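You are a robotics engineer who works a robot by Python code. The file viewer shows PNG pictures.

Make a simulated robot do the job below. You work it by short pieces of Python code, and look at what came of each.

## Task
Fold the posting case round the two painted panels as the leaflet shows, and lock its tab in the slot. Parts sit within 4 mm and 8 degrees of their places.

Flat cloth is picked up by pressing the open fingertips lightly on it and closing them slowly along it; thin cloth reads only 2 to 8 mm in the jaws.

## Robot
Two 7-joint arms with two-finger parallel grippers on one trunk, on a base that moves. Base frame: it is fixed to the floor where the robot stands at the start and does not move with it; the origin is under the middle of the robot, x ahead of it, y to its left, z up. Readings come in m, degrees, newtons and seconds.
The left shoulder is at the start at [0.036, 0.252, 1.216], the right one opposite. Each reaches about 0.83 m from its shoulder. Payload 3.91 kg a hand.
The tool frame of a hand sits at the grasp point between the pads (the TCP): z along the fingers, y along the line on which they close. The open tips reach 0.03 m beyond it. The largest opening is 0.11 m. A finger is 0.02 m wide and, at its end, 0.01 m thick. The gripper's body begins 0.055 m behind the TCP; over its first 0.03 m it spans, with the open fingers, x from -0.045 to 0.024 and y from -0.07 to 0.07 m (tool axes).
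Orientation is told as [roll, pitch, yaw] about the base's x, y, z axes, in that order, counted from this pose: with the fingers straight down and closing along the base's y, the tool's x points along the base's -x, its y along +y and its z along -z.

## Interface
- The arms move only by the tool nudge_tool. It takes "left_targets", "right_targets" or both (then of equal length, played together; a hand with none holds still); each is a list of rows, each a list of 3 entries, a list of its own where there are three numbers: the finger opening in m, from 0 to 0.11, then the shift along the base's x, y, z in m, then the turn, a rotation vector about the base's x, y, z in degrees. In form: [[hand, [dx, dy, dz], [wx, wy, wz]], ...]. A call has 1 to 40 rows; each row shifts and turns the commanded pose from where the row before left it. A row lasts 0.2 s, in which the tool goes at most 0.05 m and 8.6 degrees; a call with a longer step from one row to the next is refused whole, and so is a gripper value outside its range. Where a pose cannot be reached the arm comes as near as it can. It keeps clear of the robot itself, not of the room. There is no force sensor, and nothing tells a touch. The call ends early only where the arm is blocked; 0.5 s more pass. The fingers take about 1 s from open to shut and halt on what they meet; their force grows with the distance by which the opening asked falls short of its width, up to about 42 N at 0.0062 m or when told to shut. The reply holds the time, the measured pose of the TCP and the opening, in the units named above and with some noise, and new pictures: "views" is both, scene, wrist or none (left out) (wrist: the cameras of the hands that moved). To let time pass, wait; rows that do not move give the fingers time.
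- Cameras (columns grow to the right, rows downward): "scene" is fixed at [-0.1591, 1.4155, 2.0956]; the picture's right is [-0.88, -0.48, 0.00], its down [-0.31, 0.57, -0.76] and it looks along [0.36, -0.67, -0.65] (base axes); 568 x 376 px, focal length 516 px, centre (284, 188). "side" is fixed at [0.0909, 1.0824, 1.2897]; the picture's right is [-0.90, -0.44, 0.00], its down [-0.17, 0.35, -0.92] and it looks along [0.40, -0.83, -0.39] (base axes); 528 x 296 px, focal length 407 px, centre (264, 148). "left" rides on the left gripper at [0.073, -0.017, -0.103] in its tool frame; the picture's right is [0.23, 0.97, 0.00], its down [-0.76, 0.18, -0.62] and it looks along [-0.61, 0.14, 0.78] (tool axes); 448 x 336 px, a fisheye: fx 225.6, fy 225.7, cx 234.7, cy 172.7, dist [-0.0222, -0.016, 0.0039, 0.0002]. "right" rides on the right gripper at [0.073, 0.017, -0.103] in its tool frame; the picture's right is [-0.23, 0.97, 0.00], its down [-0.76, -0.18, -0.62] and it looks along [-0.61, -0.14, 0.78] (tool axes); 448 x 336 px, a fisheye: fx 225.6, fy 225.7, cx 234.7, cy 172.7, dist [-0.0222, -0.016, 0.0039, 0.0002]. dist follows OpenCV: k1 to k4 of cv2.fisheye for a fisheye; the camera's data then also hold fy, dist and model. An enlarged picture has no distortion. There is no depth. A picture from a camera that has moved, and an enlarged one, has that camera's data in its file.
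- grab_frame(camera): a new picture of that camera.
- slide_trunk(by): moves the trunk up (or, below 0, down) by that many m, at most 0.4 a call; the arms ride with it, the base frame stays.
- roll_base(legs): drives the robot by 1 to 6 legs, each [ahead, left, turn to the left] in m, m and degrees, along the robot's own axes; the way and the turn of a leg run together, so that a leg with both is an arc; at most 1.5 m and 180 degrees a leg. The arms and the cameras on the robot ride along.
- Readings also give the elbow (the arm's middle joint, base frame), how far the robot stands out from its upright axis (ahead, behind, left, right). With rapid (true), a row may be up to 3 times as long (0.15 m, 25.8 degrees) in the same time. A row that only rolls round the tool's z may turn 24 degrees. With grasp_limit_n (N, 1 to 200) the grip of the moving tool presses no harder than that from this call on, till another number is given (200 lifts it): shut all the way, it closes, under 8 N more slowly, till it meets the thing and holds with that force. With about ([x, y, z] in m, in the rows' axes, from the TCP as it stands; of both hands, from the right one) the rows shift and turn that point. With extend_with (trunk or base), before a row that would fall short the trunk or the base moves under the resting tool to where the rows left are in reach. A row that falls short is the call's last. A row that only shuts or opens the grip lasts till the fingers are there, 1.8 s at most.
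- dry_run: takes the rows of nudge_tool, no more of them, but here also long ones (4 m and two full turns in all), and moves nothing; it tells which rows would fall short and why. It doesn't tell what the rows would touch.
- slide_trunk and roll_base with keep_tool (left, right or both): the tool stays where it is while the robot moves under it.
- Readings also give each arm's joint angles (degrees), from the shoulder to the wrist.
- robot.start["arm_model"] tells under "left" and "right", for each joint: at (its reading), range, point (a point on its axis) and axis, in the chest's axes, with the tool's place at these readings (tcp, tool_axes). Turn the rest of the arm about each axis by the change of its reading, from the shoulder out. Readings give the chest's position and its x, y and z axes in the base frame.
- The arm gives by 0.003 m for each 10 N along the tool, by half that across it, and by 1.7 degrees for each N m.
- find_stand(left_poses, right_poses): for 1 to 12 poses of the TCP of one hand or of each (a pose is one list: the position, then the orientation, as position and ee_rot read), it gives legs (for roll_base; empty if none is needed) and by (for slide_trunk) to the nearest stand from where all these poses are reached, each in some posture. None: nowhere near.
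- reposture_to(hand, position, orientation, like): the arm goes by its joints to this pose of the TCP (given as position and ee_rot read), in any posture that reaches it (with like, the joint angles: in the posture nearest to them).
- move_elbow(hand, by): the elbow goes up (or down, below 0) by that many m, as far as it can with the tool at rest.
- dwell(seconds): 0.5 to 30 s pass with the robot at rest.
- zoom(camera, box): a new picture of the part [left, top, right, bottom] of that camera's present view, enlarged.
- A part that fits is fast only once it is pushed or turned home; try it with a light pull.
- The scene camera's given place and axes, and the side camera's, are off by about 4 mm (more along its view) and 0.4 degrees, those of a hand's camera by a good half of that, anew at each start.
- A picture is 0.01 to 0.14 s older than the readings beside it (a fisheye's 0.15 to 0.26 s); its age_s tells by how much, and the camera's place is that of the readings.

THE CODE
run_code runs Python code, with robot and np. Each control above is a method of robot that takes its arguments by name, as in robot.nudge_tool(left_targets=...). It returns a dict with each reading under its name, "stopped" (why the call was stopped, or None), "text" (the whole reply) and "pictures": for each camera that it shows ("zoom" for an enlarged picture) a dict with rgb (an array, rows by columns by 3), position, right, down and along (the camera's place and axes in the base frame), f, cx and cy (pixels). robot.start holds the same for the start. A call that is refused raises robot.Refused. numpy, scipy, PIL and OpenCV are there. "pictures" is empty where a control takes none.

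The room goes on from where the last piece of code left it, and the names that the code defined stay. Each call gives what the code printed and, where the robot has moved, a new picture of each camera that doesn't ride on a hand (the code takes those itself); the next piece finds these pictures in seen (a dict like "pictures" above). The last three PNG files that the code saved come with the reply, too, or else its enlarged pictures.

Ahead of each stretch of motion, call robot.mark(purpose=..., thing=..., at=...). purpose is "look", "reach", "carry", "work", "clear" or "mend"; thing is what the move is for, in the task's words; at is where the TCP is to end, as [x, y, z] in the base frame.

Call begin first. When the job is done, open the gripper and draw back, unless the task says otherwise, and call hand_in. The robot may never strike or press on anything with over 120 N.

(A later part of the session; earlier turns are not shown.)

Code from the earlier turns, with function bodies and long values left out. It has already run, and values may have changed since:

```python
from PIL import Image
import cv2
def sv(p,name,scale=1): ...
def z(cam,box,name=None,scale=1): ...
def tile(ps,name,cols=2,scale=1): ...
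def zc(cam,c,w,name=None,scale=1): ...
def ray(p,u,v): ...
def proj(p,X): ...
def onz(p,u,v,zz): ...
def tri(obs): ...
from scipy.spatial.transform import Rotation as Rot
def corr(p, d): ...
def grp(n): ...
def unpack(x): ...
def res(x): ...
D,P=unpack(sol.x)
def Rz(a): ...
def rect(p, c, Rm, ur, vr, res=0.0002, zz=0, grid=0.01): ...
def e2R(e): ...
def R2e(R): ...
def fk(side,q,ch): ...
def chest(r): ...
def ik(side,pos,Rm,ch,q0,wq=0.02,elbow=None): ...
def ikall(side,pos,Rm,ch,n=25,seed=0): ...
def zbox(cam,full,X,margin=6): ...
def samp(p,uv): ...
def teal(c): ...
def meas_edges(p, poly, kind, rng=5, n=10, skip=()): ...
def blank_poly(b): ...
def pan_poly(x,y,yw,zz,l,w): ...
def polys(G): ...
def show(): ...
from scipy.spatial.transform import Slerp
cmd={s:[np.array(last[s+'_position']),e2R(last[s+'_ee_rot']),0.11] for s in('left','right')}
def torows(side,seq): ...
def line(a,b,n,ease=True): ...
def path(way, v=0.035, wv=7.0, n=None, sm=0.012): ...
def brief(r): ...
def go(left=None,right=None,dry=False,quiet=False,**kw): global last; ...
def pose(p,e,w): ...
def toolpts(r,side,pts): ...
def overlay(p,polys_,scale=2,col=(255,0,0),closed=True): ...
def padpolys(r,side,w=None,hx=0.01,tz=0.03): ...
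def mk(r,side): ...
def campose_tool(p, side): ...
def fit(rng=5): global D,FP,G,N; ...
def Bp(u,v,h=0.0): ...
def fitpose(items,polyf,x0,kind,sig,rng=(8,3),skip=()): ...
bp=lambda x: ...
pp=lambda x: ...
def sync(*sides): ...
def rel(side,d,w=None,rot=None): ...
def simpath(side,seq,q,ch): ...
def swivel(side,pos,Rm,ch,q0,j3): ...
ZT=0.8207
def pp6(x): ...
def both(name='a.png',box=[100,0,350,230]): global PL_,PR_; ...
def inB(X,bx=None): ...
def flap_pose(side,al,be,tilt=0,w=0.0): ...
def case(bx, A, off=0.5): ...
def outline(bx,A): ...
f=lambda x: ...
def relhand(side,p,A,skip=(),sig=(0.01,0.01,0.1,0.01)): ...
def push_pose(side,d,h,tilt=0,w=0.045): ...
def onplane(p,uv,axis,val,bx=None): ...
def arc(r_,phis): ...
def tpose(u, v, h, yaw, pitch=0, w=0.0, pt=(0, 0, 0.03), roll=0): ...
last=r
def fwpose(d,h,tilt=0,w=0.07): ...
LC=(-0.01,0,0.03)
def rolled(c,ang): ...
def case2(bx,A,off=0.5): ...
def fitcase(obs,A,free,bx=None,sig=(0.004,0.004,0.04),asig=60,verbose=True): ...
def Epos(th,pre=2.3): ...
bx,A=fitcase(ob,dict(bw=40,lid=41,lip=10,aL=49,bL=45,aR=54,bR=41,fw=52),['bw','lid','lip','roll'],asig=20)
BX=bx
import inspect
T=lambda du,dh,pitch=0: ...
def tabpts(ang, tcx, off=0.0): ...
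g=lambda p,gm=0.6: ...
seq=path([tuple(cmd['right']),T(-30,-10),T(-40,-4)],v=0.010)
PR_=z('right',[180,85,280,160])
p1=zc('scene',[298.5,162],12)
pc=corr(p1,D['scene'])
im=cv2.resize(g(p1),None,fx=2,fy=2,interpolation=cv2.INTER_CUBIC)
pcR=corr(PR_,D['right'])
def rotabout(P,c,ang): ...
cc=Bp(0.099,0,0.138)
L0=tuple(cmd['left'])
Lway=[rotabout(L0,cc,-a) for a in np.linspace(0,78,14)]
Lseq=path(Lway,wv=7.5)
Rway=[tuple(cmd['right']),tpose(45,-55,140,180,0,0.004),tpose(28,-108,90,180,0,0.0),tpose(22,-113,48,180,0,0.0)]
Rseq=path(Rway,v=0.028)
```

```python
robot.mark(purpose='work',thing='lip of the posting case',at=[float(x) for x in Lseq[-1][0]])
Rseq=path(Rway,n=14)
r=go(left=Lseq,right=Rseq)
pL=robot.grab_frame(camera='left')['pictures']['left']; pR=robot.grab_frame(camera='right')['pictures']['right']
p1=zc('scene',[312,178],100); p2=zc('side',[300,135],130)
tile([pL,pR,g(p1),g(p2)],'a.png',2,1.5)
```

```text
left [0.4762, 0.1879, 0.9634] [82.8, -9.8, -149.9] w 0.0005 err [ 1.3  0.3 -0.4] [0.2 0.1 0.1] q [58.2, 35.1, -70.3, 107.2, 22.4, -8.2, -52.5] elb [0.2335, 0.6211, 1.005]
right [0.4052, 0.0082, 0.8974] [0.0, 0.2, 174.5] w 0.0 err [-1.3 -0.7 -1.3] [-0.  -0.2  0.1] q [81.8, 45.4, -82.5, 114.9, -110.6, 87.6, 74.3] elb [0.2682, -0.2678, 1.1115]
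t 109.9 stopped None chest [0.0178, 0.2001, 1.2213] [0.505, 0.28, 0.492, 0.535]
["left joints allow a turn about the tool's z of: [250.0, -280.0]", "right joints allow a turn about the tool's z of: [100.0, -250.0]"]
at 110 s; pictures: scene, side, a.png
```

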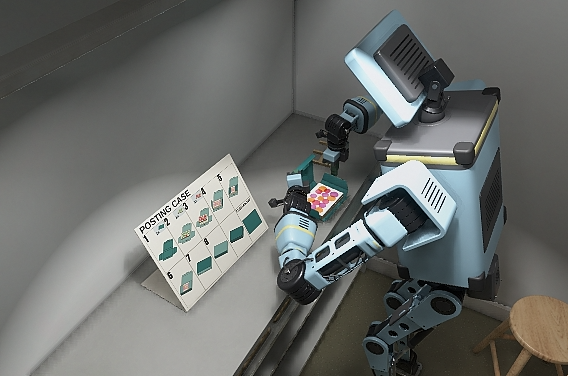

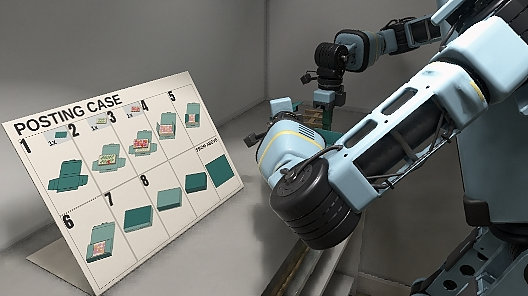

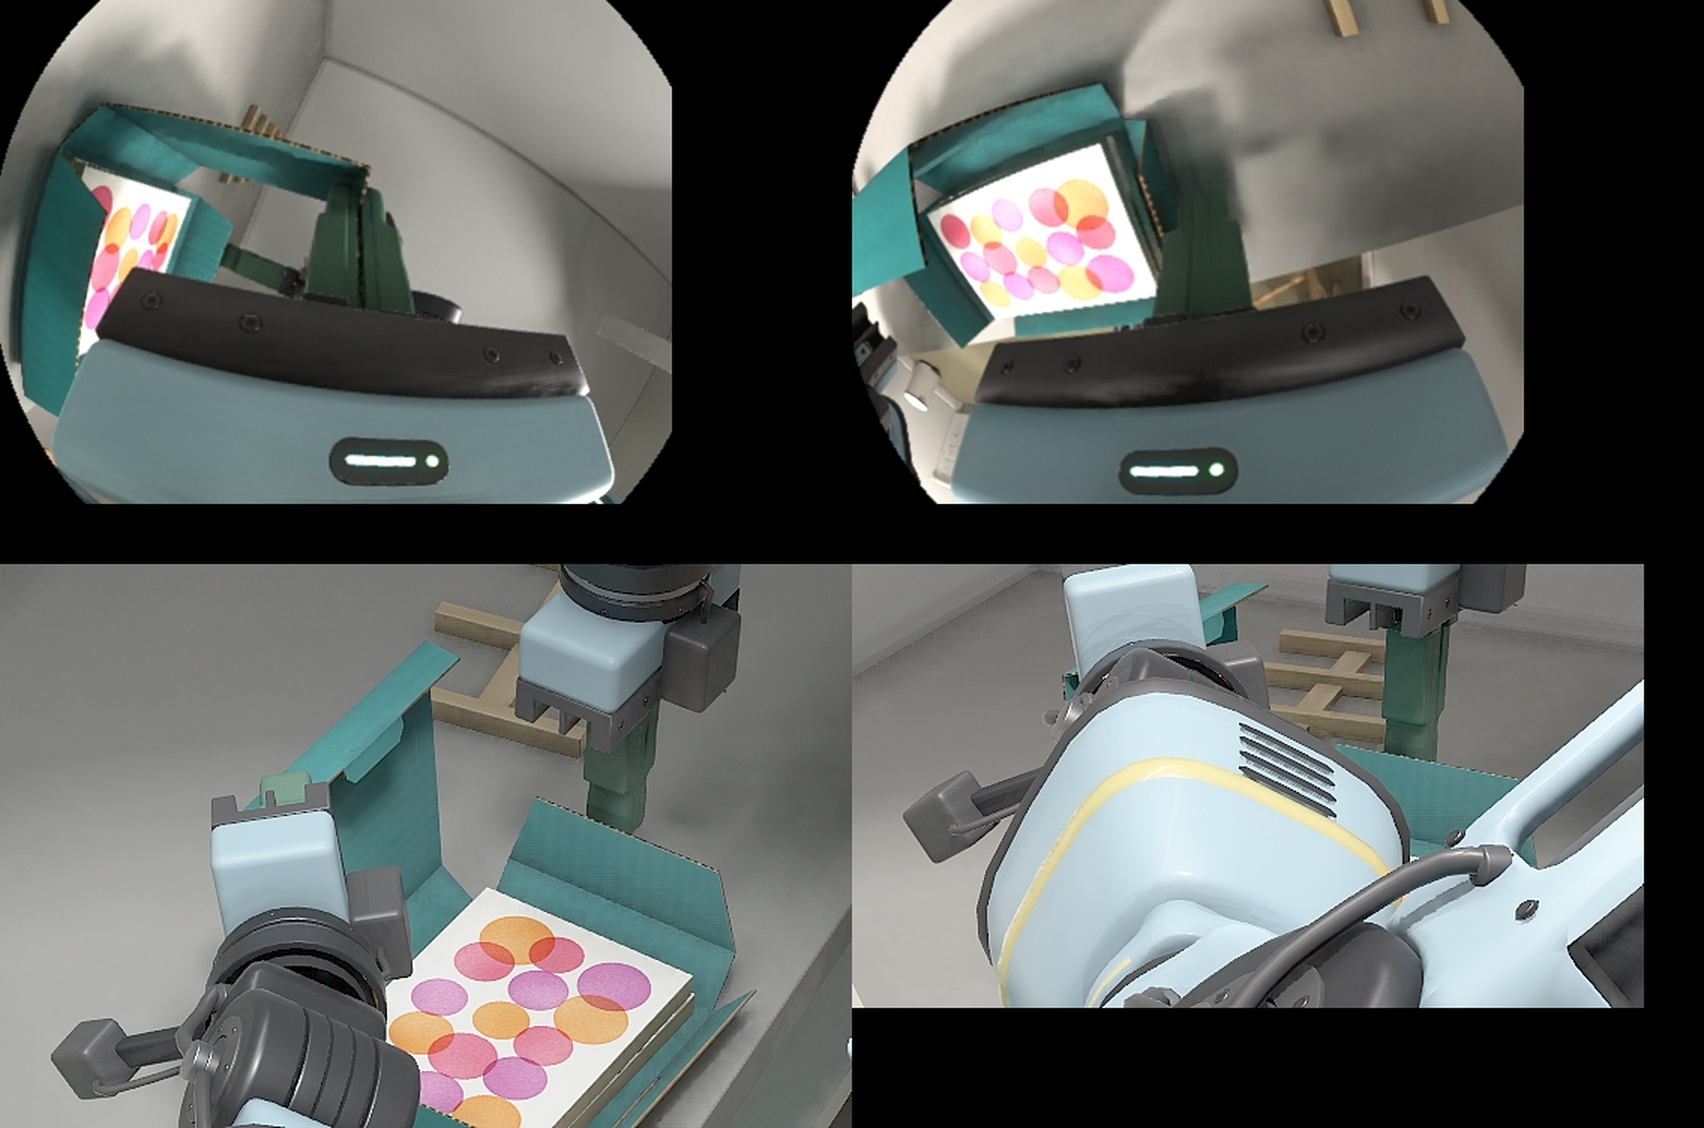

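```python
FL=(0.01,0,0.03)   # lower tip corner at yaw 0, pitch<0
for pitch in (-40,-48,-55):
    P1=tpose(-38,56,47,0,pitch,0.095,pt=FL); P2=tpose(-38,0,31,0,pitch,0.095,pt=FL)
    mid=tpose(10,100,120,-20,pitch,0.08,pt=FL,roll=-35)
    seq=path([tuple(cmd['left']),mid,P1,P2],v=0.045,wv=8)
    print(pitch,len(seq)); r=go(left=seq,dry=True)
    print(inB(P2[0]+P2[1]@np.array([0.01,0,0.03])),inB(P2[0]+P2[1]@np.array([-0.01,0,0.03])), P2[0]+P2[1]@np.array([0,0,-0.22]))
print(robot.start['arm_model']['left'])
```

```text
-40 25
dry 25 every row is in reach
[[-38.  -0.  31.]] [[-22.6791   0.      43.8558]] [0.2056 0.1423 1.0496]
-48 24
dry 24 every row is in reach
[[-38.  -0.  31.]] [[-24.6174   0.      45.8629]] [0.1796 0.1448 1.0264]
-55 24
dry 24 every row is in reach
[[-38.  -0.  31.]] [[-26.5285  -0.      47.383 ]] [0.1598 0.1468 1.0033]
{'at': [118.87, 36.32, -81.04, 111.41, 105.02, -101.08, 77.31], 'range': [[-66.0, 170.0], [-23.0, 147.0], [-147.0, 147.0], [2.0, 144.0], [-164.0, 164.0], [-115.0, 115.0], [-172.0, 172.0]], 'point': [[0.02, 0.182, 0.0], [0.02, 0.252, 0.0], [0.0905, 0.3111, 0.0388], [0.268, 0.4252, 0.142], [0.3071, 0.339, 0.1819], [0.3383, 0.139, 0.2337], [0.3544, 0.1389, 0.1811]], 'axis': [[0.0, -1.0, 0.0], [-0.4828, 0.0, 0.8757], [-0.7056, -0.5922, -0.389], [0.5577, -0.1255, -0.8205], [-0.1494, 0.9572, -0.248], [-0.9331, -0.2194, -0.2849], [-0.2923, 0.0013, 0.9563]], 'slides': [False, False, False, False, False, False, False], 'tcp': [0.3939, 0.1388, 0.052], 'tool_axes': [[-0.9563, 0.0003, -0.2923], [0.0006, 1.0, -0.0012], [0.2923, -0.0013, -0.9563]]}
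at 110 s; pictures: scene, side
```

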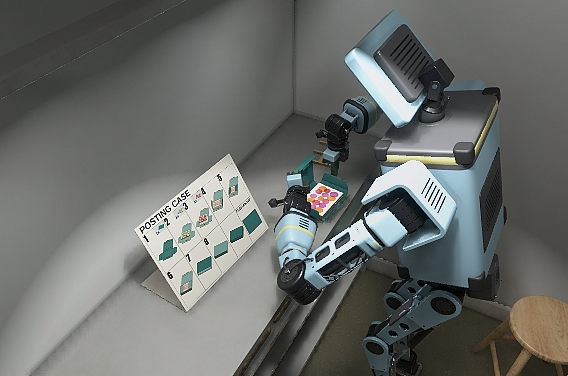

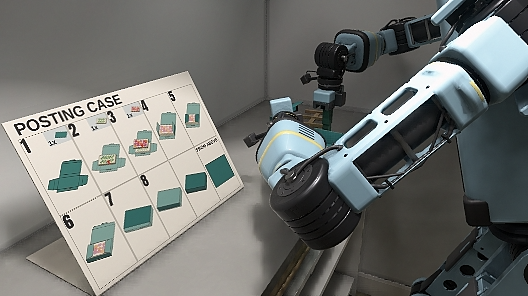

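```python
P2=tpose(-30,62,88,0,-55,0.095,pt=FL); P3=tpose(-38,58,49,0,-55,0.095,pt=FL)
L1=rel('left',[0,0,0],0.022)
sl=Slerp([0,1],Rot.from_matrix([L1[1],P2[1]]))
def at(u,v,h,R,w,pt=(0,0,0.03)): return (Bp(u/1000,v/1000,h/1000)-R@np.array(pt),R,w)
print(inB(L1[0]+L1[1]@[0,0,0.03]), np.degrees(Rot.from_matrix(P2[1]@L1[1].T).magnitude()))
W1=at(45,72,135,sl(0.3).as_matrix(),0.05); W1b=at(0,70,118,sl(0.7).as_matrix(),0.08)
Lseq=path([L1,W1,W1b,P2,P3],v=0.035,wv=8.4)
print(len(Lseq))
def keypts(P,side='left'):
    p,R,w=P; s=-1 if side=='left' else 1
    pts={'tips':[(x,y*(w/2+0.01),0.03) for x in(-0.01,0.01) for y in(-1,1)],'body':[(x,y,z) for x in(-0.045,0.024) for y in(-0.07,0.07) for z in(-0.055,-0.085)],'cam':[(0.073+a,s*0.017+b,-0.103+c) for a in(-0.02,0.025) for b in(-0.025,0.025) for c in(-0.025,0.015)]}
    return {k:inB(p+np.array(v)@R.T) for k,v in pts.items()}
q=np.array(last['left_joints']) if 'left_joints' in last else None
print([k for k in last.keys()])
for P in Lseq[::2]+[Lseq[-1]]:
    k=keypts(P); print({n:np.round(v[np.argmin(v[:,2])]).tolist() for n,v in k.items()})
r=go(left=[L1]+Lseq,dry=True)
```

```text
[[ 89.3573  47.     139.5266]] 113.33111123268286
19
['stopped', 'text', 'time_s', 'left_position', 'left_ee_rot', 'left_width', 'left_joint angles', 'left_elbow', 'right_position', 'right_ee_rot', 'right_width', 'right_joint angles', 'right_elbow', "left joints allow a turn about the tool's z of", "right joints allow a turn about the tool's z of", 'trunk travel left (down, up)', 'robot x, y, heading', 'stands out', 'chest position', 'chest axes', 'pictures']
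{'tips': [86.0, 55.0, 115.0], 'body': [35.0, 129.0, 75.0], 'cam': [78.0, 201.0, 90.0]}
{'tips': [68.0, 59.0, 109.0], 'body': [6.0, 123.0, 73.0], 'cam': [42.0, 201.0, 76.0]}
{'tips': [46.0, 63.0, 104.0], 'body': [-26.0, 114.0, 73.0], 'cam': [-3.0, 196.0, 63.0]}
{'tips': [25.0, 59.0, 98.0], 'body': [-57.0, 96.0, 76.0], 'cam': [-49.0, 178.0, 53.0]}
{'tips': [6.0, 48.0, 94.0], 'body': [-81.0, 70.0, 83.0], 'cam': [-92.0, 148.0, 49.0]}
{'tips': [-12.0, 35.0, 92.0], 'body': [-100.0, 45.0, 94.0], 'cam': [-131.0, 113.0, 52.0]}
{'tips': [-22.0, 23.0, 90.0], 'body': [-109.0, 22.0, 106.0], 'cam': [-156.0, 77.0, 60.0]}
{'tips': [-27.0, 12.0, 89.0], 'body': [-110.0, 4.0, 117.0], 'cam': [-171.0, 45.0, 72.0]}
{'tips': [-30.0, 4.0, 86.0], 'body': [-108.0, -8.0, 124.0], 'cam': [-177.0, 20.0, 82.0]}
{'tips': [-38.0, 1.0, 49.0], 'body': [-116.0, -12.0, 86.0], 'cam': [-185.0, 16.0, 45.0]}
{'tips': [-38.0, 1.0, 49.0], 'body': [-116.0, -12.0, 86.0], 'cam': [-185.0, 16.0, 45.0]}
dry 20 every row is in reach
at 110 s; pictures: scene, side
```

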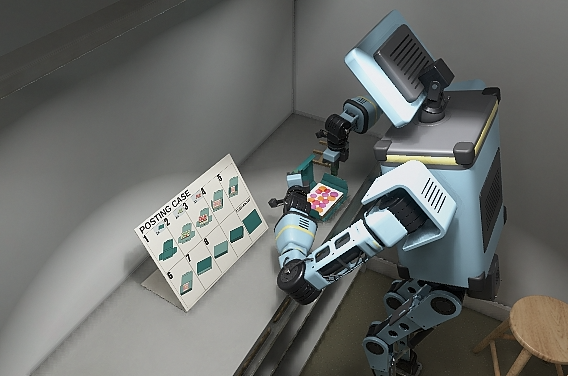

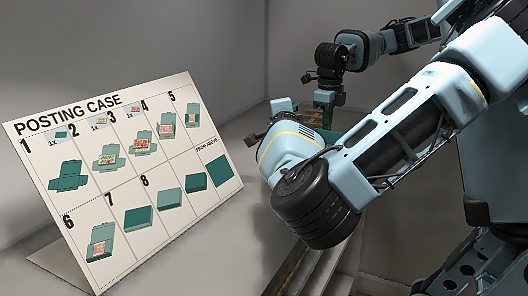

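```python
W1=at(45,72,143,sl(0.3).as_matrix(),0.05); W1b=at(0,70,125,sl(0.7).as_matrix(),0.08)
P3=tpose(-38,60,50,0,-55,0.095,pt=FL); P2=tpose(-30,63,88,0,-55,0.095,pt=FL)
Lseq=path([L1,W1,W1b,P2,P3],v=0.035,wv=8.4)
robot.mark(purpose='reach',thing='side flaps of the posting case',at=[float(x) for x in Lseq[-1][0]])
r=go(left=[L1]+Lseq)
pL=robot.grab_frame(camera='left')['pictures']['left']; pR=robot.grab_frame(camera='right')['pictures']['right']
p1=zc('scene',[305,185],110); p2=zc('side',[290,140],130)
tile([pL,pR,g(p1),g(p2)],'a.png',2,1.5)
```

```text
left [0.3454, 0.1877, 0.8962] [-0.3, -55.0, -5.5] w 0.0955 err [ 0.4 -1.1  0.1] [-0.2  0.  -0.1] q [16.4, 3.4, -59.0, 122.6, -40.6, -82.0, 45.5] elb [0.0441, 0.4451, 0.8845]
right [0.4054, 0.0082, 0.8976] [0.0, 0.2, 174.5] w 0.0 err [-1.1 -0.7 -1.1] [-0.  -0.2  0.1] q [81.9, 45.4, -82.5, 114.9, -110.6, 87.6, 74.3] elb [0.2682, -0.2678, 1.1115]
t 116.9 stopped None chest [0.0179, 0.2, 1.2213] [0.505, 0.28, 0.325, 0.535]
["left joints allow a turn about the tool's z of: [320.0, 0.0]"]
at 117 s; pictures: scene, side, a.png
```

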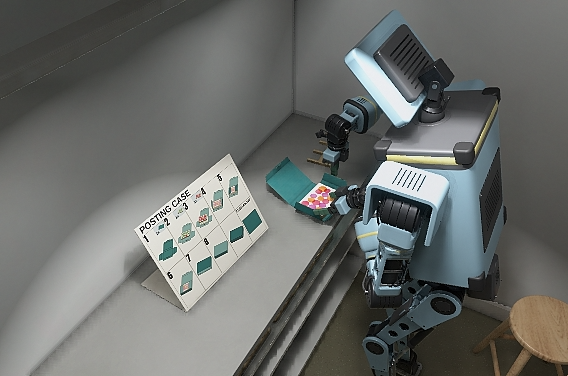

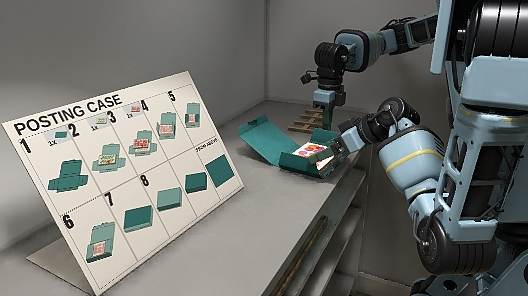

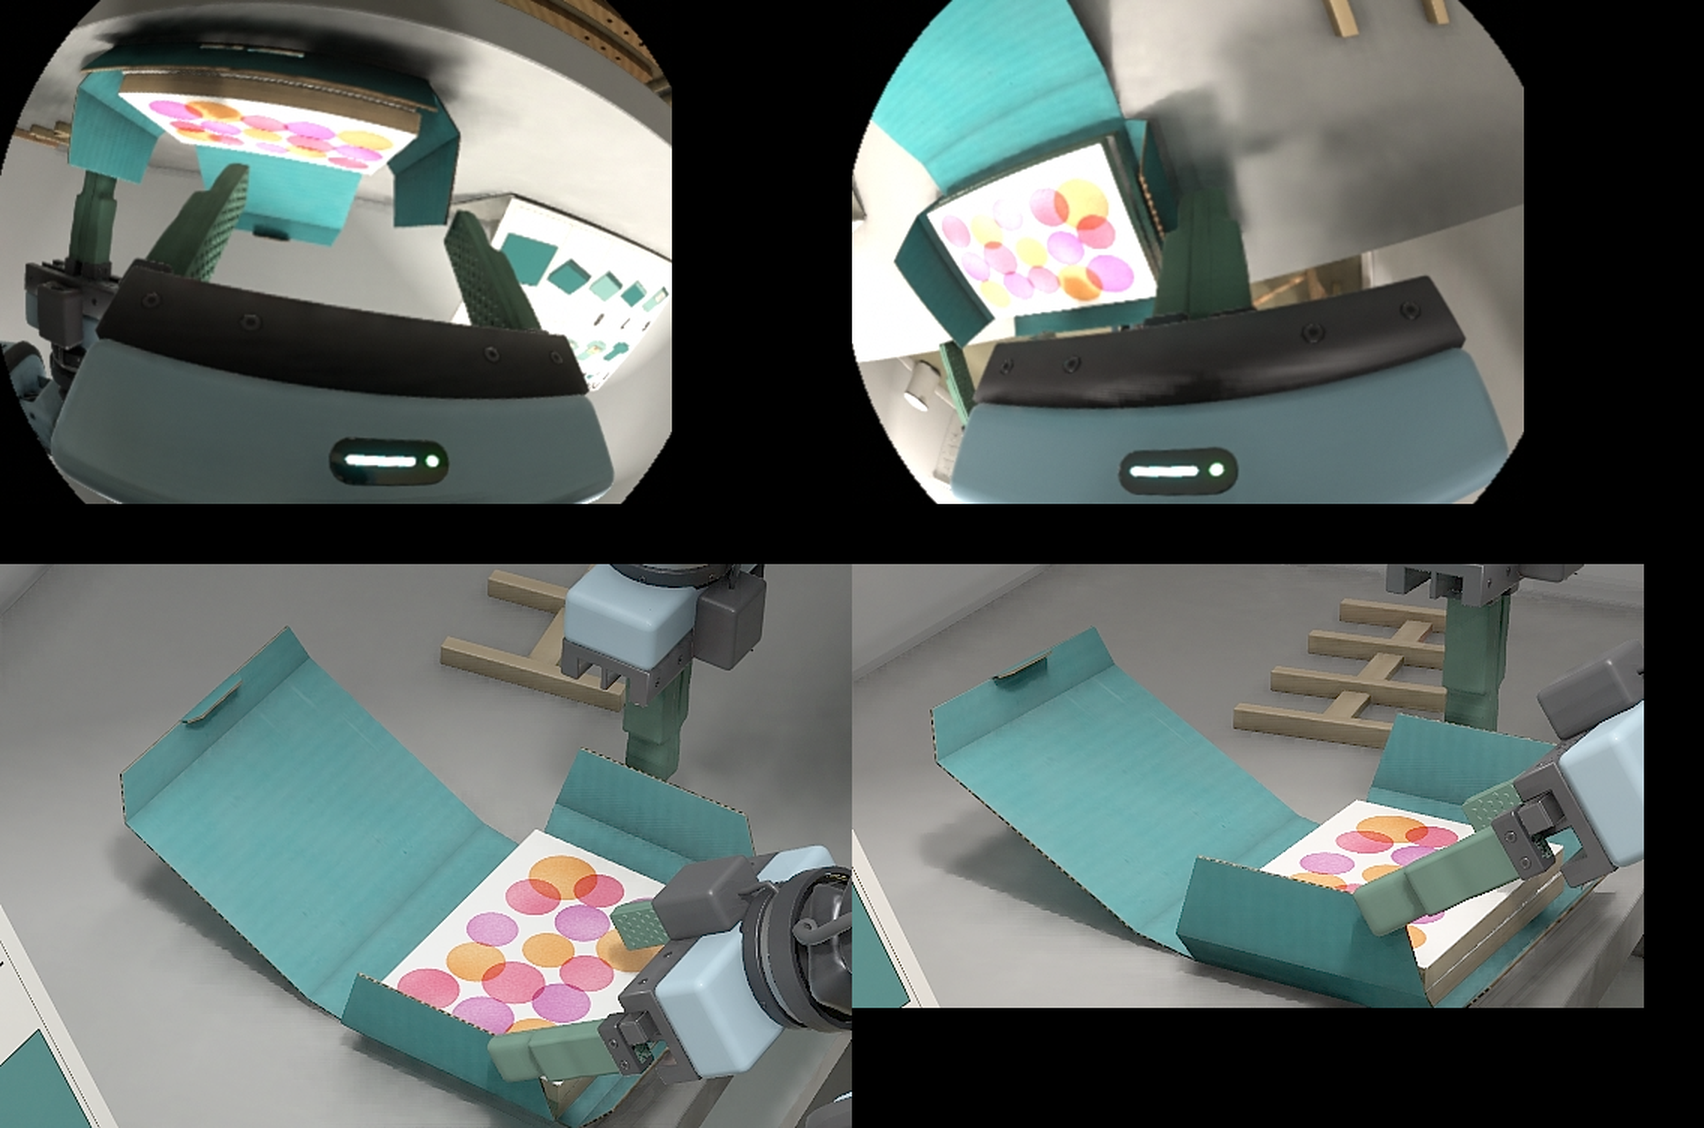

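```python
s1=corr(p1,D['scene']); s2=corr(p2,D['side'])
S=lambda x,y:((x)/1.5,(y-564)/1.5); Q=lambda x,y:((x-852)/1.5,(y-564)/1.5)
obs=[(s1,'lip',1,S(289,627),0),(s1,'lid',1,S(309,659),0.5),(s1,'lip',2,S(121,774),0),(s1,'lid',2,S(124,821),0),(s1,'fL',2,S(358,973),0),(s1,'fR',2,S(584,748),0),(s1,'fR',1,S(745,813),0),
(s2,'lip',1,Q(1094,628),0),(s2,'lid',1,Q(1114,663),0.5),(s2,'lip',2,Q(931,710),0),(s2,'lid',2,Q(937,763),0),(s2,'fL',2,Q(1197,857),0),(s2,'fR',2,Q(1400,714),0),(s2,'wL',2,Q(1176,932),-0.5)]
A0=dict(A); A0.update(bw=15,lid=18,lip=45)
bx,A1=fitcase(obs,A0,['bw','lid','lip','aL','bL','aR','bR'],asig=15)
c=case2(bx,A1,0)
tile([overlay(s1,list(c.values()),1.5),overlay(s2,list(c.values()),1.5)],'a.png',2,1)
```

```text
[0.4017 0.1226] -5.64 {'bw': 16.0, 'lid': 11.4, 'lip': 44.7, 'aL': 48.1, 'bL': 34.1, 'aR': 49.8, 'bR': 39.6, 'fw': 52, 'roll': 0.2, 'tab': 87} res mm [-0.5 -0.3  0.1 -0.6  0.3 -0.4  0.4  1.1 -0.3  0.1 -0.8 -0.4  1.3  0.8 -0.2 -0.6  0.3  1.3  0.4 -0.4 -0.6  0.  -0.1 -0.6 -0.2 -0.3  0.   0.4]
at 117 s; pictures: a.png
```

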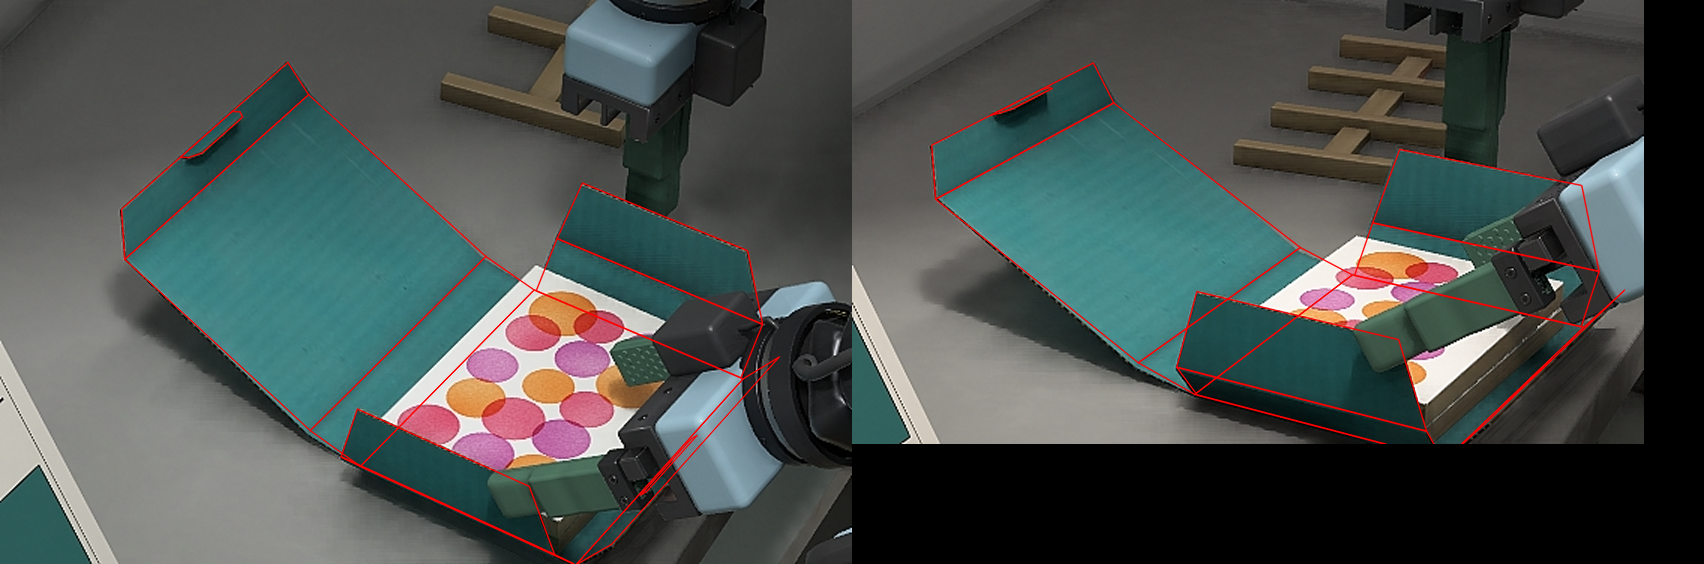

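```python
BX=bx; A=A1
c=case2(BX,A,0)
ps=robot.grab_frame(camera='side')['pictures']['side']
ct=proj(corr(ps,D['side']),c['tab'].mean(0))[0]; pt_=zc('side',ct,32)
pan=np.array([Bp(u,v,0.0233) for u,v in((-0.0525,-0.0738),(0.0525,-0.0738),(0.0525,0.0738),(-0.0525,0.0738))])
im1=overlay(corr(pt_,D['side']),[c['tab'],c['lip']],1.6)
PL_=z('left',[40,0,320,170]); PR_=z('right',[20,40,230,240])
im2=overlay(corr(PL_,D['left']),[pan,c['fw'],c['slot'],c['fL'],c['fR'],c['wL'],c['wR']],2)
im3=overlay(corr(PR_,D['right']),[pan,c['base'],c['fL'],c['fR'],c['wL'],c['wR']],2)
Image.fromarray(im1).save('a.png'); tile([im2,im3],'b.png',2,1)
```

```text
at 117 s; pictures: a.png, b.png
```

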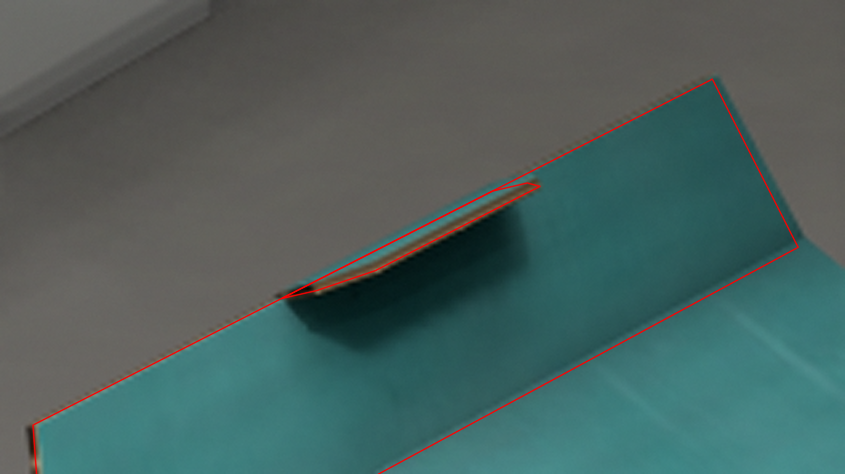

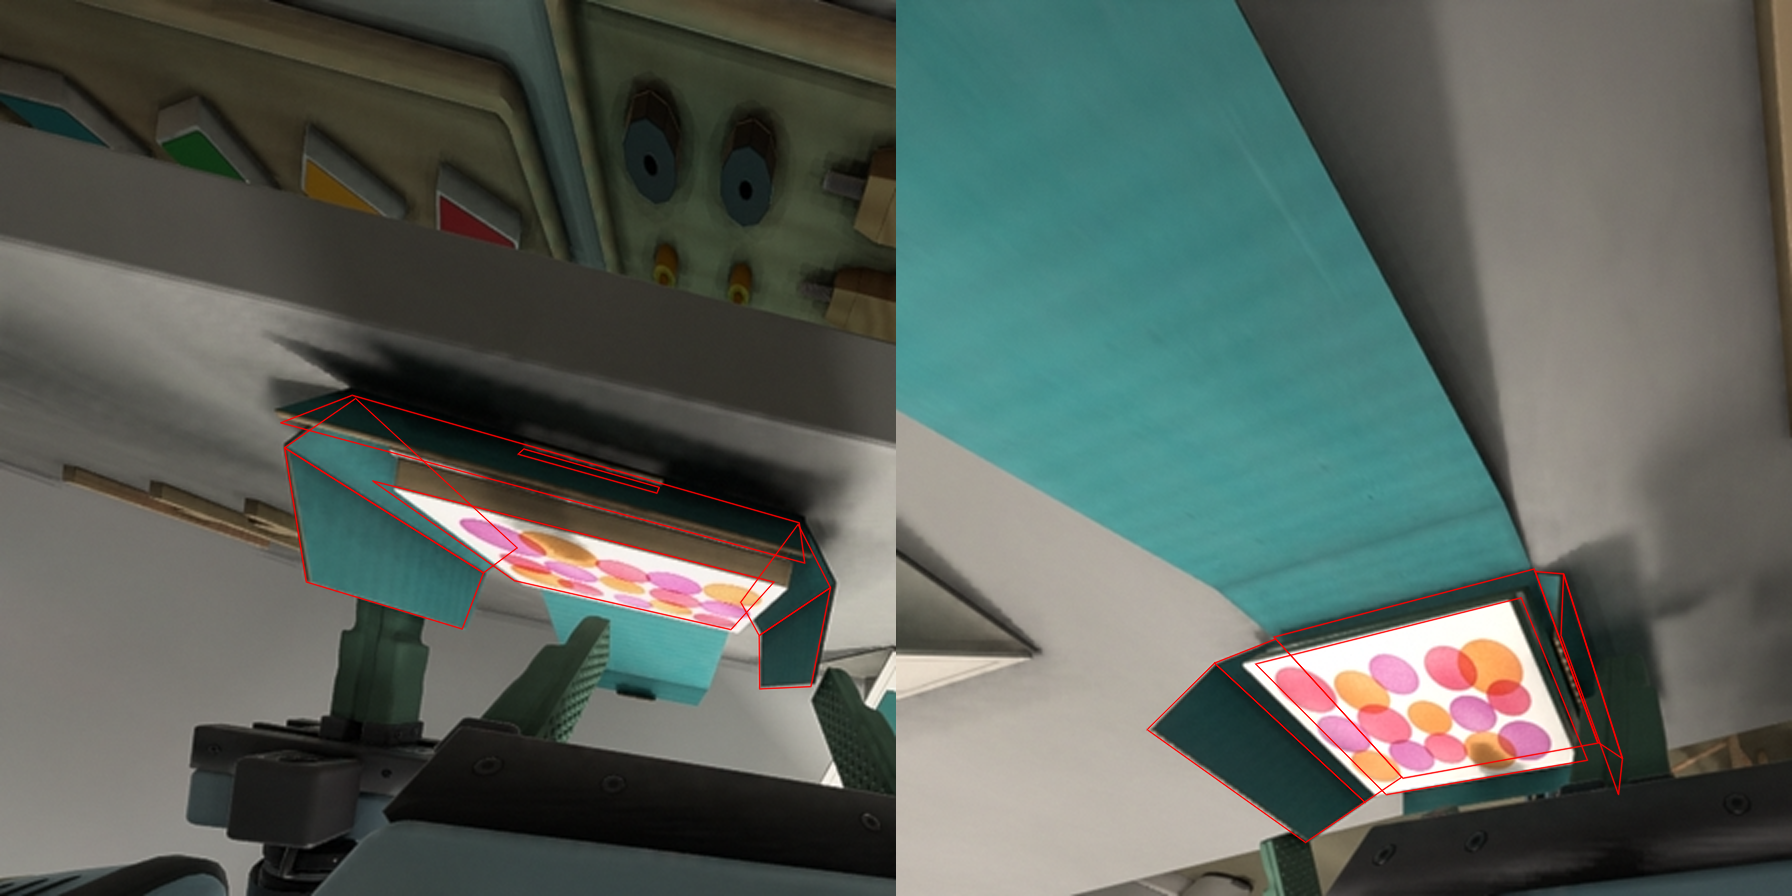

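```python
a1=z('left',[45,25,135,115]); a2=z('left',[230,50,320,140]); a3=z('right',[20,110,110,230]); a4=z('right',[135,70,235,200])
tile([g(a1,0.7),g(a2,0.7),g(a3,0.7),g(a4,0.7)],'a.png',2,1.7)
```

```text
at 117 s; pictures: a.png
```

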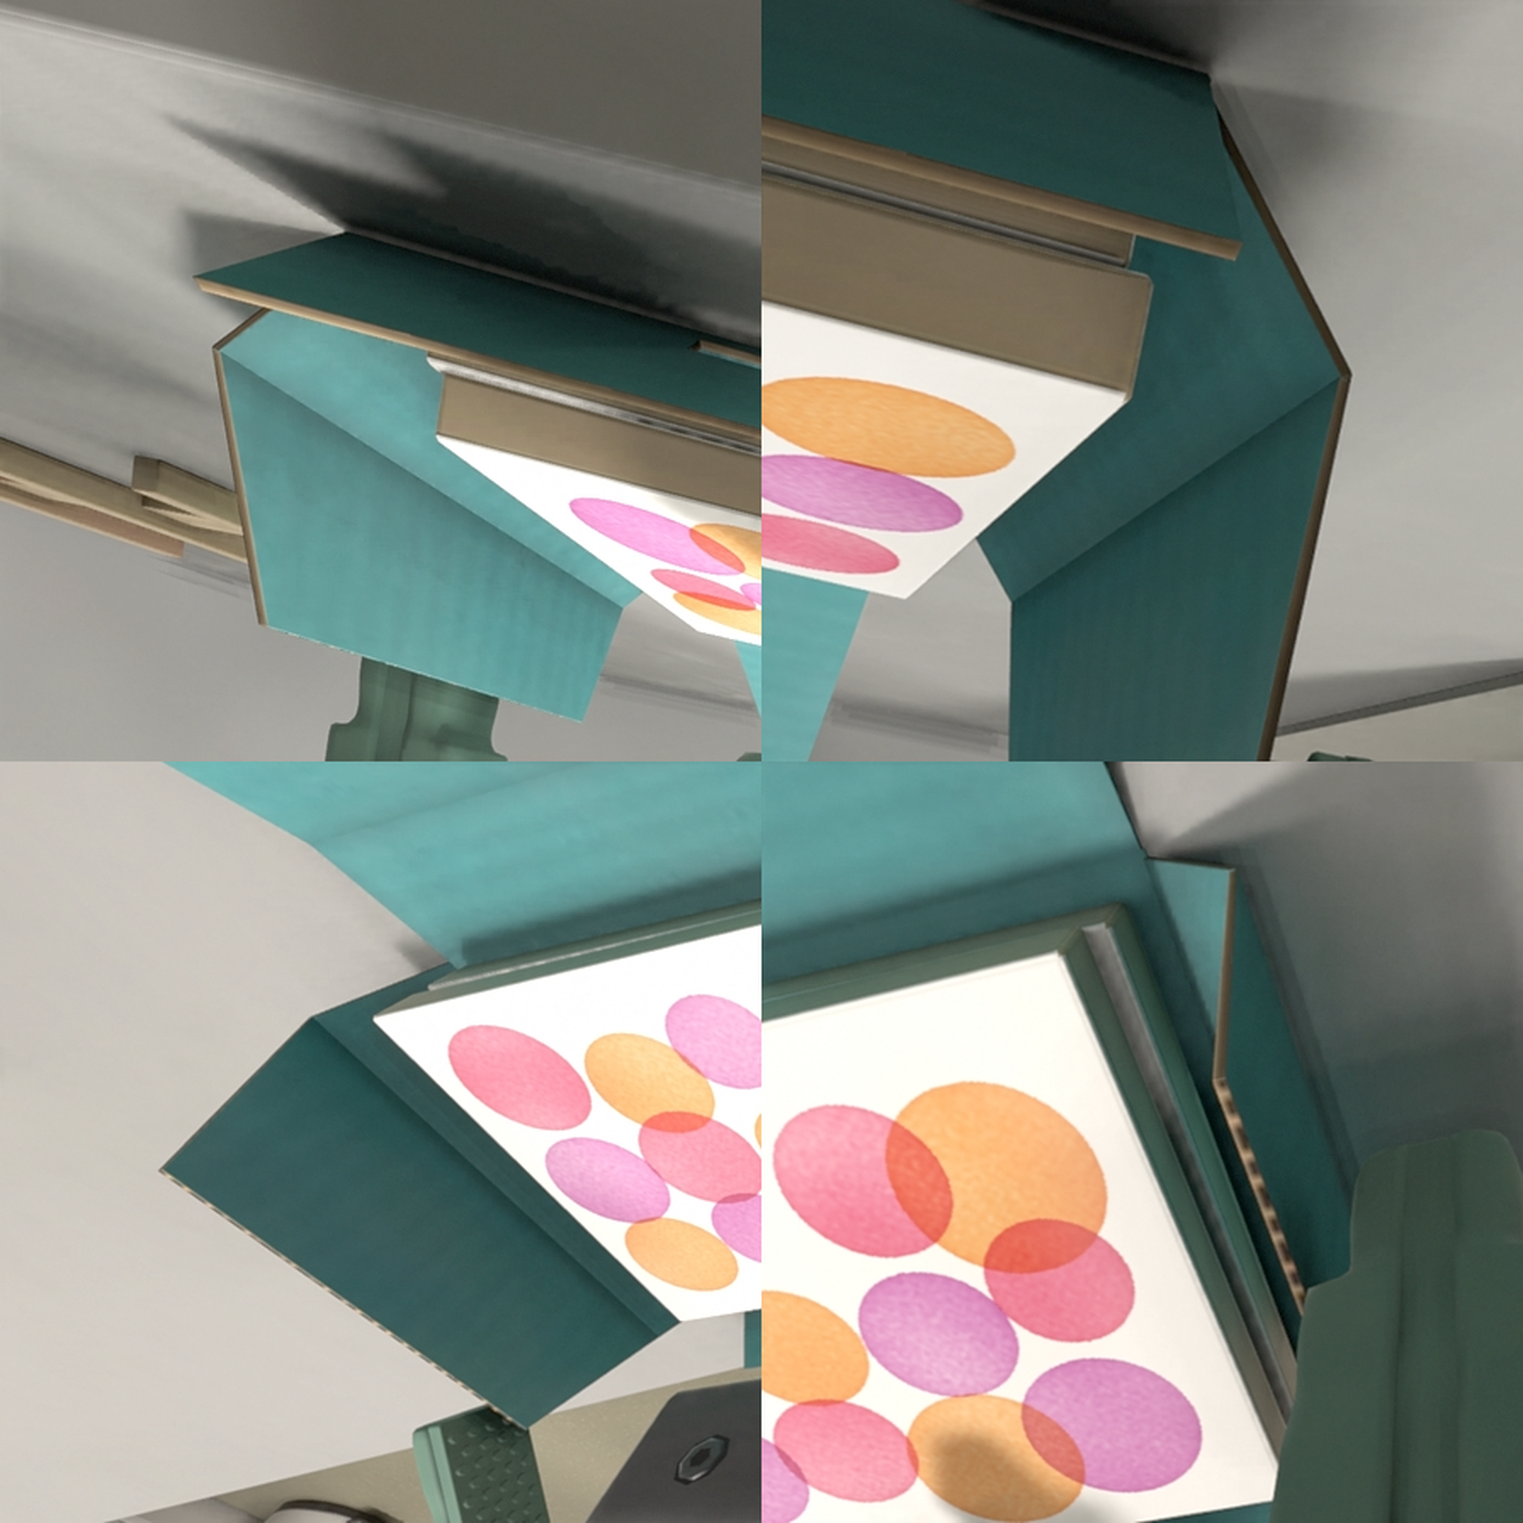

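```python
k=1.7; o=761.6
c1,c2_,c3,c4=corr(a1,D['left']),corr(a2,D['left']),corr(a3,D['right']),corr(a4,D['right'])
U=lambda x,y:((x%o)/k,(y%o)/k)
obs2=obs+[(c1,'fw',0,U(345,233),-0.5),(c1,'fw',1,U(194,277),-0.5),(c1,'wR',1,U(222,352),0.5),(c1,'fR',1,U(266,626),0.5),(c1,'fR',2,U(583,721),0.5),(c1,'wR',2,U(624,608),0.5),
(c2_,'fw',3,U(1209,76),-0.5),(c2_,'fw',2,U(1242,243),-0.5),(c2_,'wL',1,U(1339,374),0.5),(c2_,'wL',2,U(1013,601),0.5),
(c3,'wL',2,U(315,1017),0.5),(c3,'fL',2,U(163,1171),0),(c3,'fL',1,U(526,1428),0),(c4,'wR',2,U(1232,869),0),(c4,'fR',2,U(1218,1079),0),(c4,'base',2-1,U(1147,856),0.5)]
bx,A1=fitcase(obs2,A,['bw','lid','lip','aL','bL','aR','bR','fw'],asig=15)
for nm,p,uv,h in(('top FR',c1,U(437,437),23.3),('top RR',c1,U(698,631),23.3),('top FL',c2_,U(1129,400),23.3),('top RL',c2_,U(905,598),23.3),('top RL',c3,U(374,1018),23.3),('top FL',c3,U(681,1321),23.3),('top RR',c4,U(1057,952),23.3),('low RR',c4,U(1106,926),12.3),('low FR',c1,U(428,367),12.3),('low FL',c2_,U(1128,265),12.3)):
    print(nm,np.round(inB(onz(p,uv,ZT+h/1000),bx),1))
print('tri FL',np.round(inB(tri([c2_,c3],[U(1129,400),U(681,1321)])[0] if isinstance(tri([c2_,c3],[U(1129,400),U(681,1321)]),tuple) else tri([c2_,c3],[U(1129,400),U(681,1321)]),bx),1))
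```

```text
[0.401  0.1232] -5.59 {'bw': 21.6, 'lid': 4.6, 'lip': 45.7, 'aL': 45.2, 'bL': 40.0, 'aR': 50.9, 'bR': 39.2, 'fw': 48.4, 'roll': 0.2, 'tab': 87} res mm [-0.6 -0.2  0.1 -0.5  0.3 -0.2  0.5  1.3  0.6  0.7 -0.9  0.3  1.2  1.5 -0.2 -0.8  0.3  1.2  0.4 -0.5 -0.5 -0.1  0.8  0.1 -0.1 -0.  -0.1  2.   0.5
  0.8 -0.6 -0.2 -0.4  1.   0.3  0.6 -0.7  0.8 -0.9  0.8 -1.1  1.3 -0.6  0.5  0.1  1.4 -0.2  1.2 -1.2  0.5 -0.1 -0.1 -0.2  0.7  0.9  0.3  0.8  0.1
 -0.6 -0.3]
Traceback (most recent call last):
  File "code91", line 9, in <module>
    print(nm,np.round(inB(onz(p,uv,ZT+h/1000),bx),1))
                          ~~~^^^^^^^^^^^^^^^^
TypeError: onz() missing 1 required positional argument: 'zz'
at 117 s; pictures: none, as the robot has not moved
```

```python
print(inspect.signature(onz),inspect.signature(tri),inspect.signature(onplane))
for nm,p,uv,h in(('top FR',c1,U(437,437),23.3),('top RR',c1,U(698,631),23.3),('top FL',c2_,U(1129,400),23.3),('top RL',c2_,U(905,598),23.3),('top RL',c3,U(374,1018),23.3),('top FL',c3,U(681,1321),23.3),('top RR',c4,U(1057,952),23.3),('low RR',c4,U(1106,926),12.3),('low FR',c1,U(428,367),12.3),('low FL',c2_,U(1128,265),12.3)):
    print(nm,np.round(inB(onz(p,uv[0],uv[1],ZT+h/1000),bx),1))
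```

```text
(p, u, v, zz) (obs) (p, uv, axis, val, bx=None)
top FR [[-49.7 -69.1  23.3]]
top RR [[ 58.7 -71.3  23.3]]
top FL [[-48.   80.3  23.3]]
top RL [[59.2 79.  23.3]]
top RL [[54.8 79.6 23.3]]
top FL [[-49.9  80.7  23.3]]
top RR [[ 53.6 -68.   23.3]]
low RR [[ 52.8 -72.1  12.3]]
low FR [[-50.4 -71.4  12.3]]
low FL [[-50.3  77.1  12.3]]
at 117 s; pictures: none, as the robot has not moved
```

```python
BX=bx; A=A1
def flap_pt(a,b,t=27,off=0.75):
    a=np.radians(a); s=a+np.radians(b)
    return 77.7+27.7*np.cos(a)+t*np.cos(s)+off*np.sin(s), 0.75+27.7*np.sin(a)+t*np.sin(s)-off*np.cos(s)
def lerp(a,b,t): return a+(b-a)*t
NL=11
ts=[0,0,0.04,0.14,0.28,0.43,0.58,0.72,0.85,0.95,1.0]
tr=[0,0.1,0.24,0.39,0.54,0.69,0.83,0.94,1,1,1]
wL=0.099
Lseq=[];Rseq=[]
for i,(t,t2) in enumerate(zip(ts,tr)):
    v,h=flap_pt(lerp(45,92,t),lerp(40,84,t)); 
    if i==0: v+=4
    Lseq.append(tpose(-38,v-wL/2+0.8,h+0.3,0,-55,wL if i>0 else 0.099,pt=FL))
    v,h=flap_pt(lerp(51,91,t2),lerp(39,85,t2))
    Rseq.append(tpose(20,-(v+9.5),h+0.8,180,0,0.0))
print(inB([P[0]+P[1]@np.array(FL) for P in Lseq]).round(1).tolist()); print(inB([P[0]+P[1]@np.array([0,0,0.03]) for P in Rseq]).round(1).tolist())
print(inB(cmd['left'][0]+cmd['left'][1]@np.array(FL)),inB(cmd['right'][0]+cmd['right'][1]@np.array([0,0,0.03])))
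r=go(left=Lseq,right=Rseq,dry=True)
```

```text
[[-38.0, 105.1, 47.5], [-38.0, 101.1, 47.5], [-38.0, 98.8, 48.2], [-38.0, 92.8, 49.6], [-38.0, 84.3, 50.1], [-38.0, 75.5, 49.0], [-38.0, 67.4, 46.1], [-38.0, 60.7, 42.2], [-38.0, 55.4, 37.5], [-38.0, 52.0, 33.5], [-38.0, 50.6, 31.4]]
[[20.0, -105.4, 50.1], [20.0, -99.8, 51.0], [20.0, -92.0, 51.2], [20.0, -83.9, 49.9], [20.0, -76.4, 47.1], [20.0, -69.8, 43.1], [20.0, -64.7, 38.4], [20.0, -61.3, 34.3], [20.0, -59.8, 31.9], [20.0, -59.8, 31.9], [20.0, -59.8, 31.9]]
[[-43.2778  59.7754  50.    ]] [[  16.5901 -113.2704   48.    ]]
dry 11 every row is in reach
at 117 s; pictures: scene, side
```

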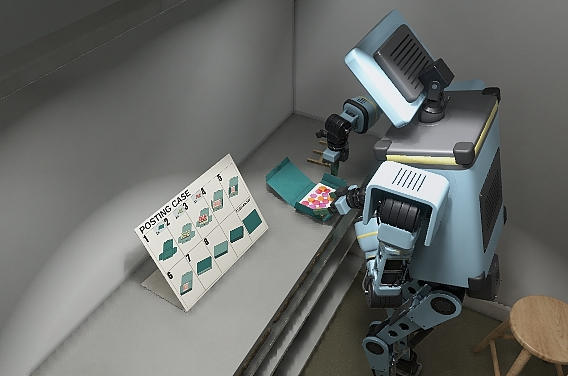

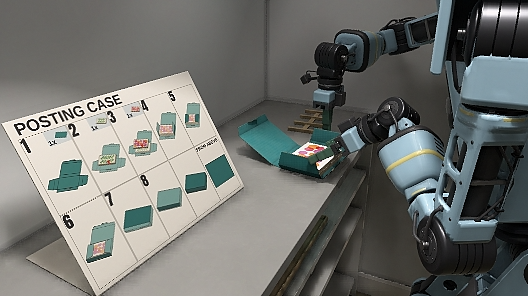

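```python
Lseq=[]
for i,t in enumerate(ts):
    v,h=flap_pt(lerp(45,92,t),lerp(40,84,t))
    if i==0: v+=4
    Lseq.append(tpose(-38,v-wL*500+0.6,h+0.3,0,-55,wL,pt=FL))
print(inB([P[0]+P[1]@np.array(FL) for P in Lseq]).round(1).tolist())
r=go(left=Lseq,right=Rseq,dry=True)
q=np.array(last['left_joint angles']); ch=chest(last) if callable(chest) else None
for qq,e,el in simpath('left',Lseq[::3]+[Lseq[-1]],q,ch): print(np.round(qq),np.round(e,4),np.round(el,3))
```

```text
[[-38.0, 55.5, 47.5], [-38.0, 51.5, 47.5], [-38.0, 49.1, 48.2], [-38.0, 43.1, 49.6], [-38.0, 34.7, 50.1], [-38.0, 25.9, 49.0], [-38.0, 17.7, 46.1], [-38.0, 11.0, 42.2], [-38.0, 5.7, 37.5], [-38.0, 2.4, 33.5], [-38.0, 1.0, 31.4]]
dry 11 every row is in reach
[ 17.   3. -59. 121. -41. -82.  46.] 0.0013 [[0.037 0.382 1.215]
 [0.037 0.452 1.215]
 [0.036 0.457 1.116]
 [0.05  0.444 0.882]
 [0.102 0.357 0.902]
 [0.195 0.199 1.002]
 [0.24  0.195 0.971]]
[ 17.   1. -60. 120. -42. -82.  46.] 0.0033 [[0.037 0.382 1.215]
 [0.037 0.452 1.215]
 [0.037 0.454 1.116]
 [0.052 0.432 0.882]
 [0.103 0.345 0.904]
 [0.194 0.187 1.005]
 [0.239 0.182 0.973]]
[ 18.  -2. -62. 116. -44. -82.  47.] 0.0073 [[0.037 0.382 1.215]
 [0.037 0.452 1.215]
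 [0.038 0.448 1.116]
 [0.054 0.412 0.884]
 [0.102 0.323 0.904]
 [0.191 0.162 1.001]
 [0.236 0.157 0.97 ]]
[ 18.  -4. -63. 112. -45. -80.  50.] 0.0065 [[0.037 0.382 1.215]
 [0.037 0.452 1.215]
 [0.038 0.445 1.116]
 [0.054 0.403 0.885]
 [0.101 0.313 0.9  ]
 [0.19  0.146 0.989]
 [0.235 0.142 0.957]]
[ 18.  -4. -63. 111. -45. -80.  50.] 0.0009 [[0.037 0.382 1.215]
 [0.037 0.452 1.215]
 [0.038 0.445 1.116]
 [0.054 0.403 0.885]
 [0.101 0.313 0.899]
 [0.19  0.145 0.986]
 [0.234 0.14  0.955]]
at 117 s; pictures: scene, side
```

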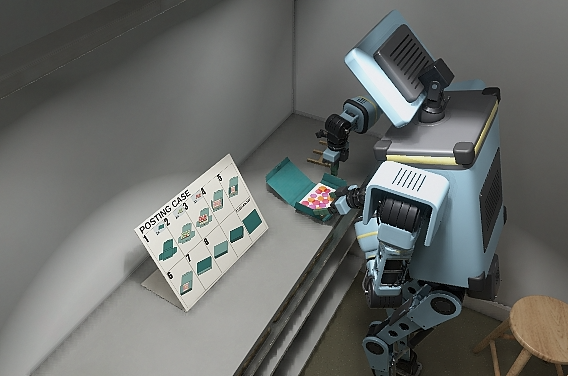

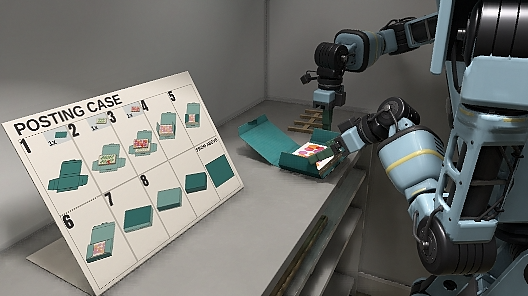

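```python
robot.mark(purpose='work',thing='side walls and flaps of the posting case',at=[float(x) for x in Lseq[-1][0]])
r=go(left=Lseq,right=Rseq)
PL_=z('left',[70,0,400,190]); PR_=z('right',[40,30,300,230])
p1=zc('scene',[305,185],110); p2=zc('side',[295,145],130)
tile([g(PL_,0.8),g(PR_,0.8),g(p1),g(p2)],'a.png',2,1.5)
```

```text
left [0.3465, 0.1288, 0.8754] [-0.1, -55.0, -5.5] w 0.0995 err [ 2.  -0.9 -2.1] [-0.1  0.   0. ] q [23.7, -1.3, -67.3, 110.7, -41.6, -84.7, 55.4] elb [0.0844, 0.4197, 0.8864]
right [0.4135, 0.0624, 0.8807] [0.0, 0.1, 174.5] w 0.0 err [-1.6  0.7 -1.9] [-0.  -0.1  0.1] q [81.1, 36.0, -83.6, 109.6, -112.9, 88.3, 78.3] elb [0.2932, -0.2241, 1.0908]
t 119.5 stopped None chest [0.0184, 0.2006, 1.2213] [0.512, 0.28, 0.314, 0.488]
["left joints allow a turn about the tool's z of: [300.0, 0.0]", "right joints allow a turn about the tool's z of: [110.0, -250.0]"]
at 120 s; pictures: scene, side, a.png
```

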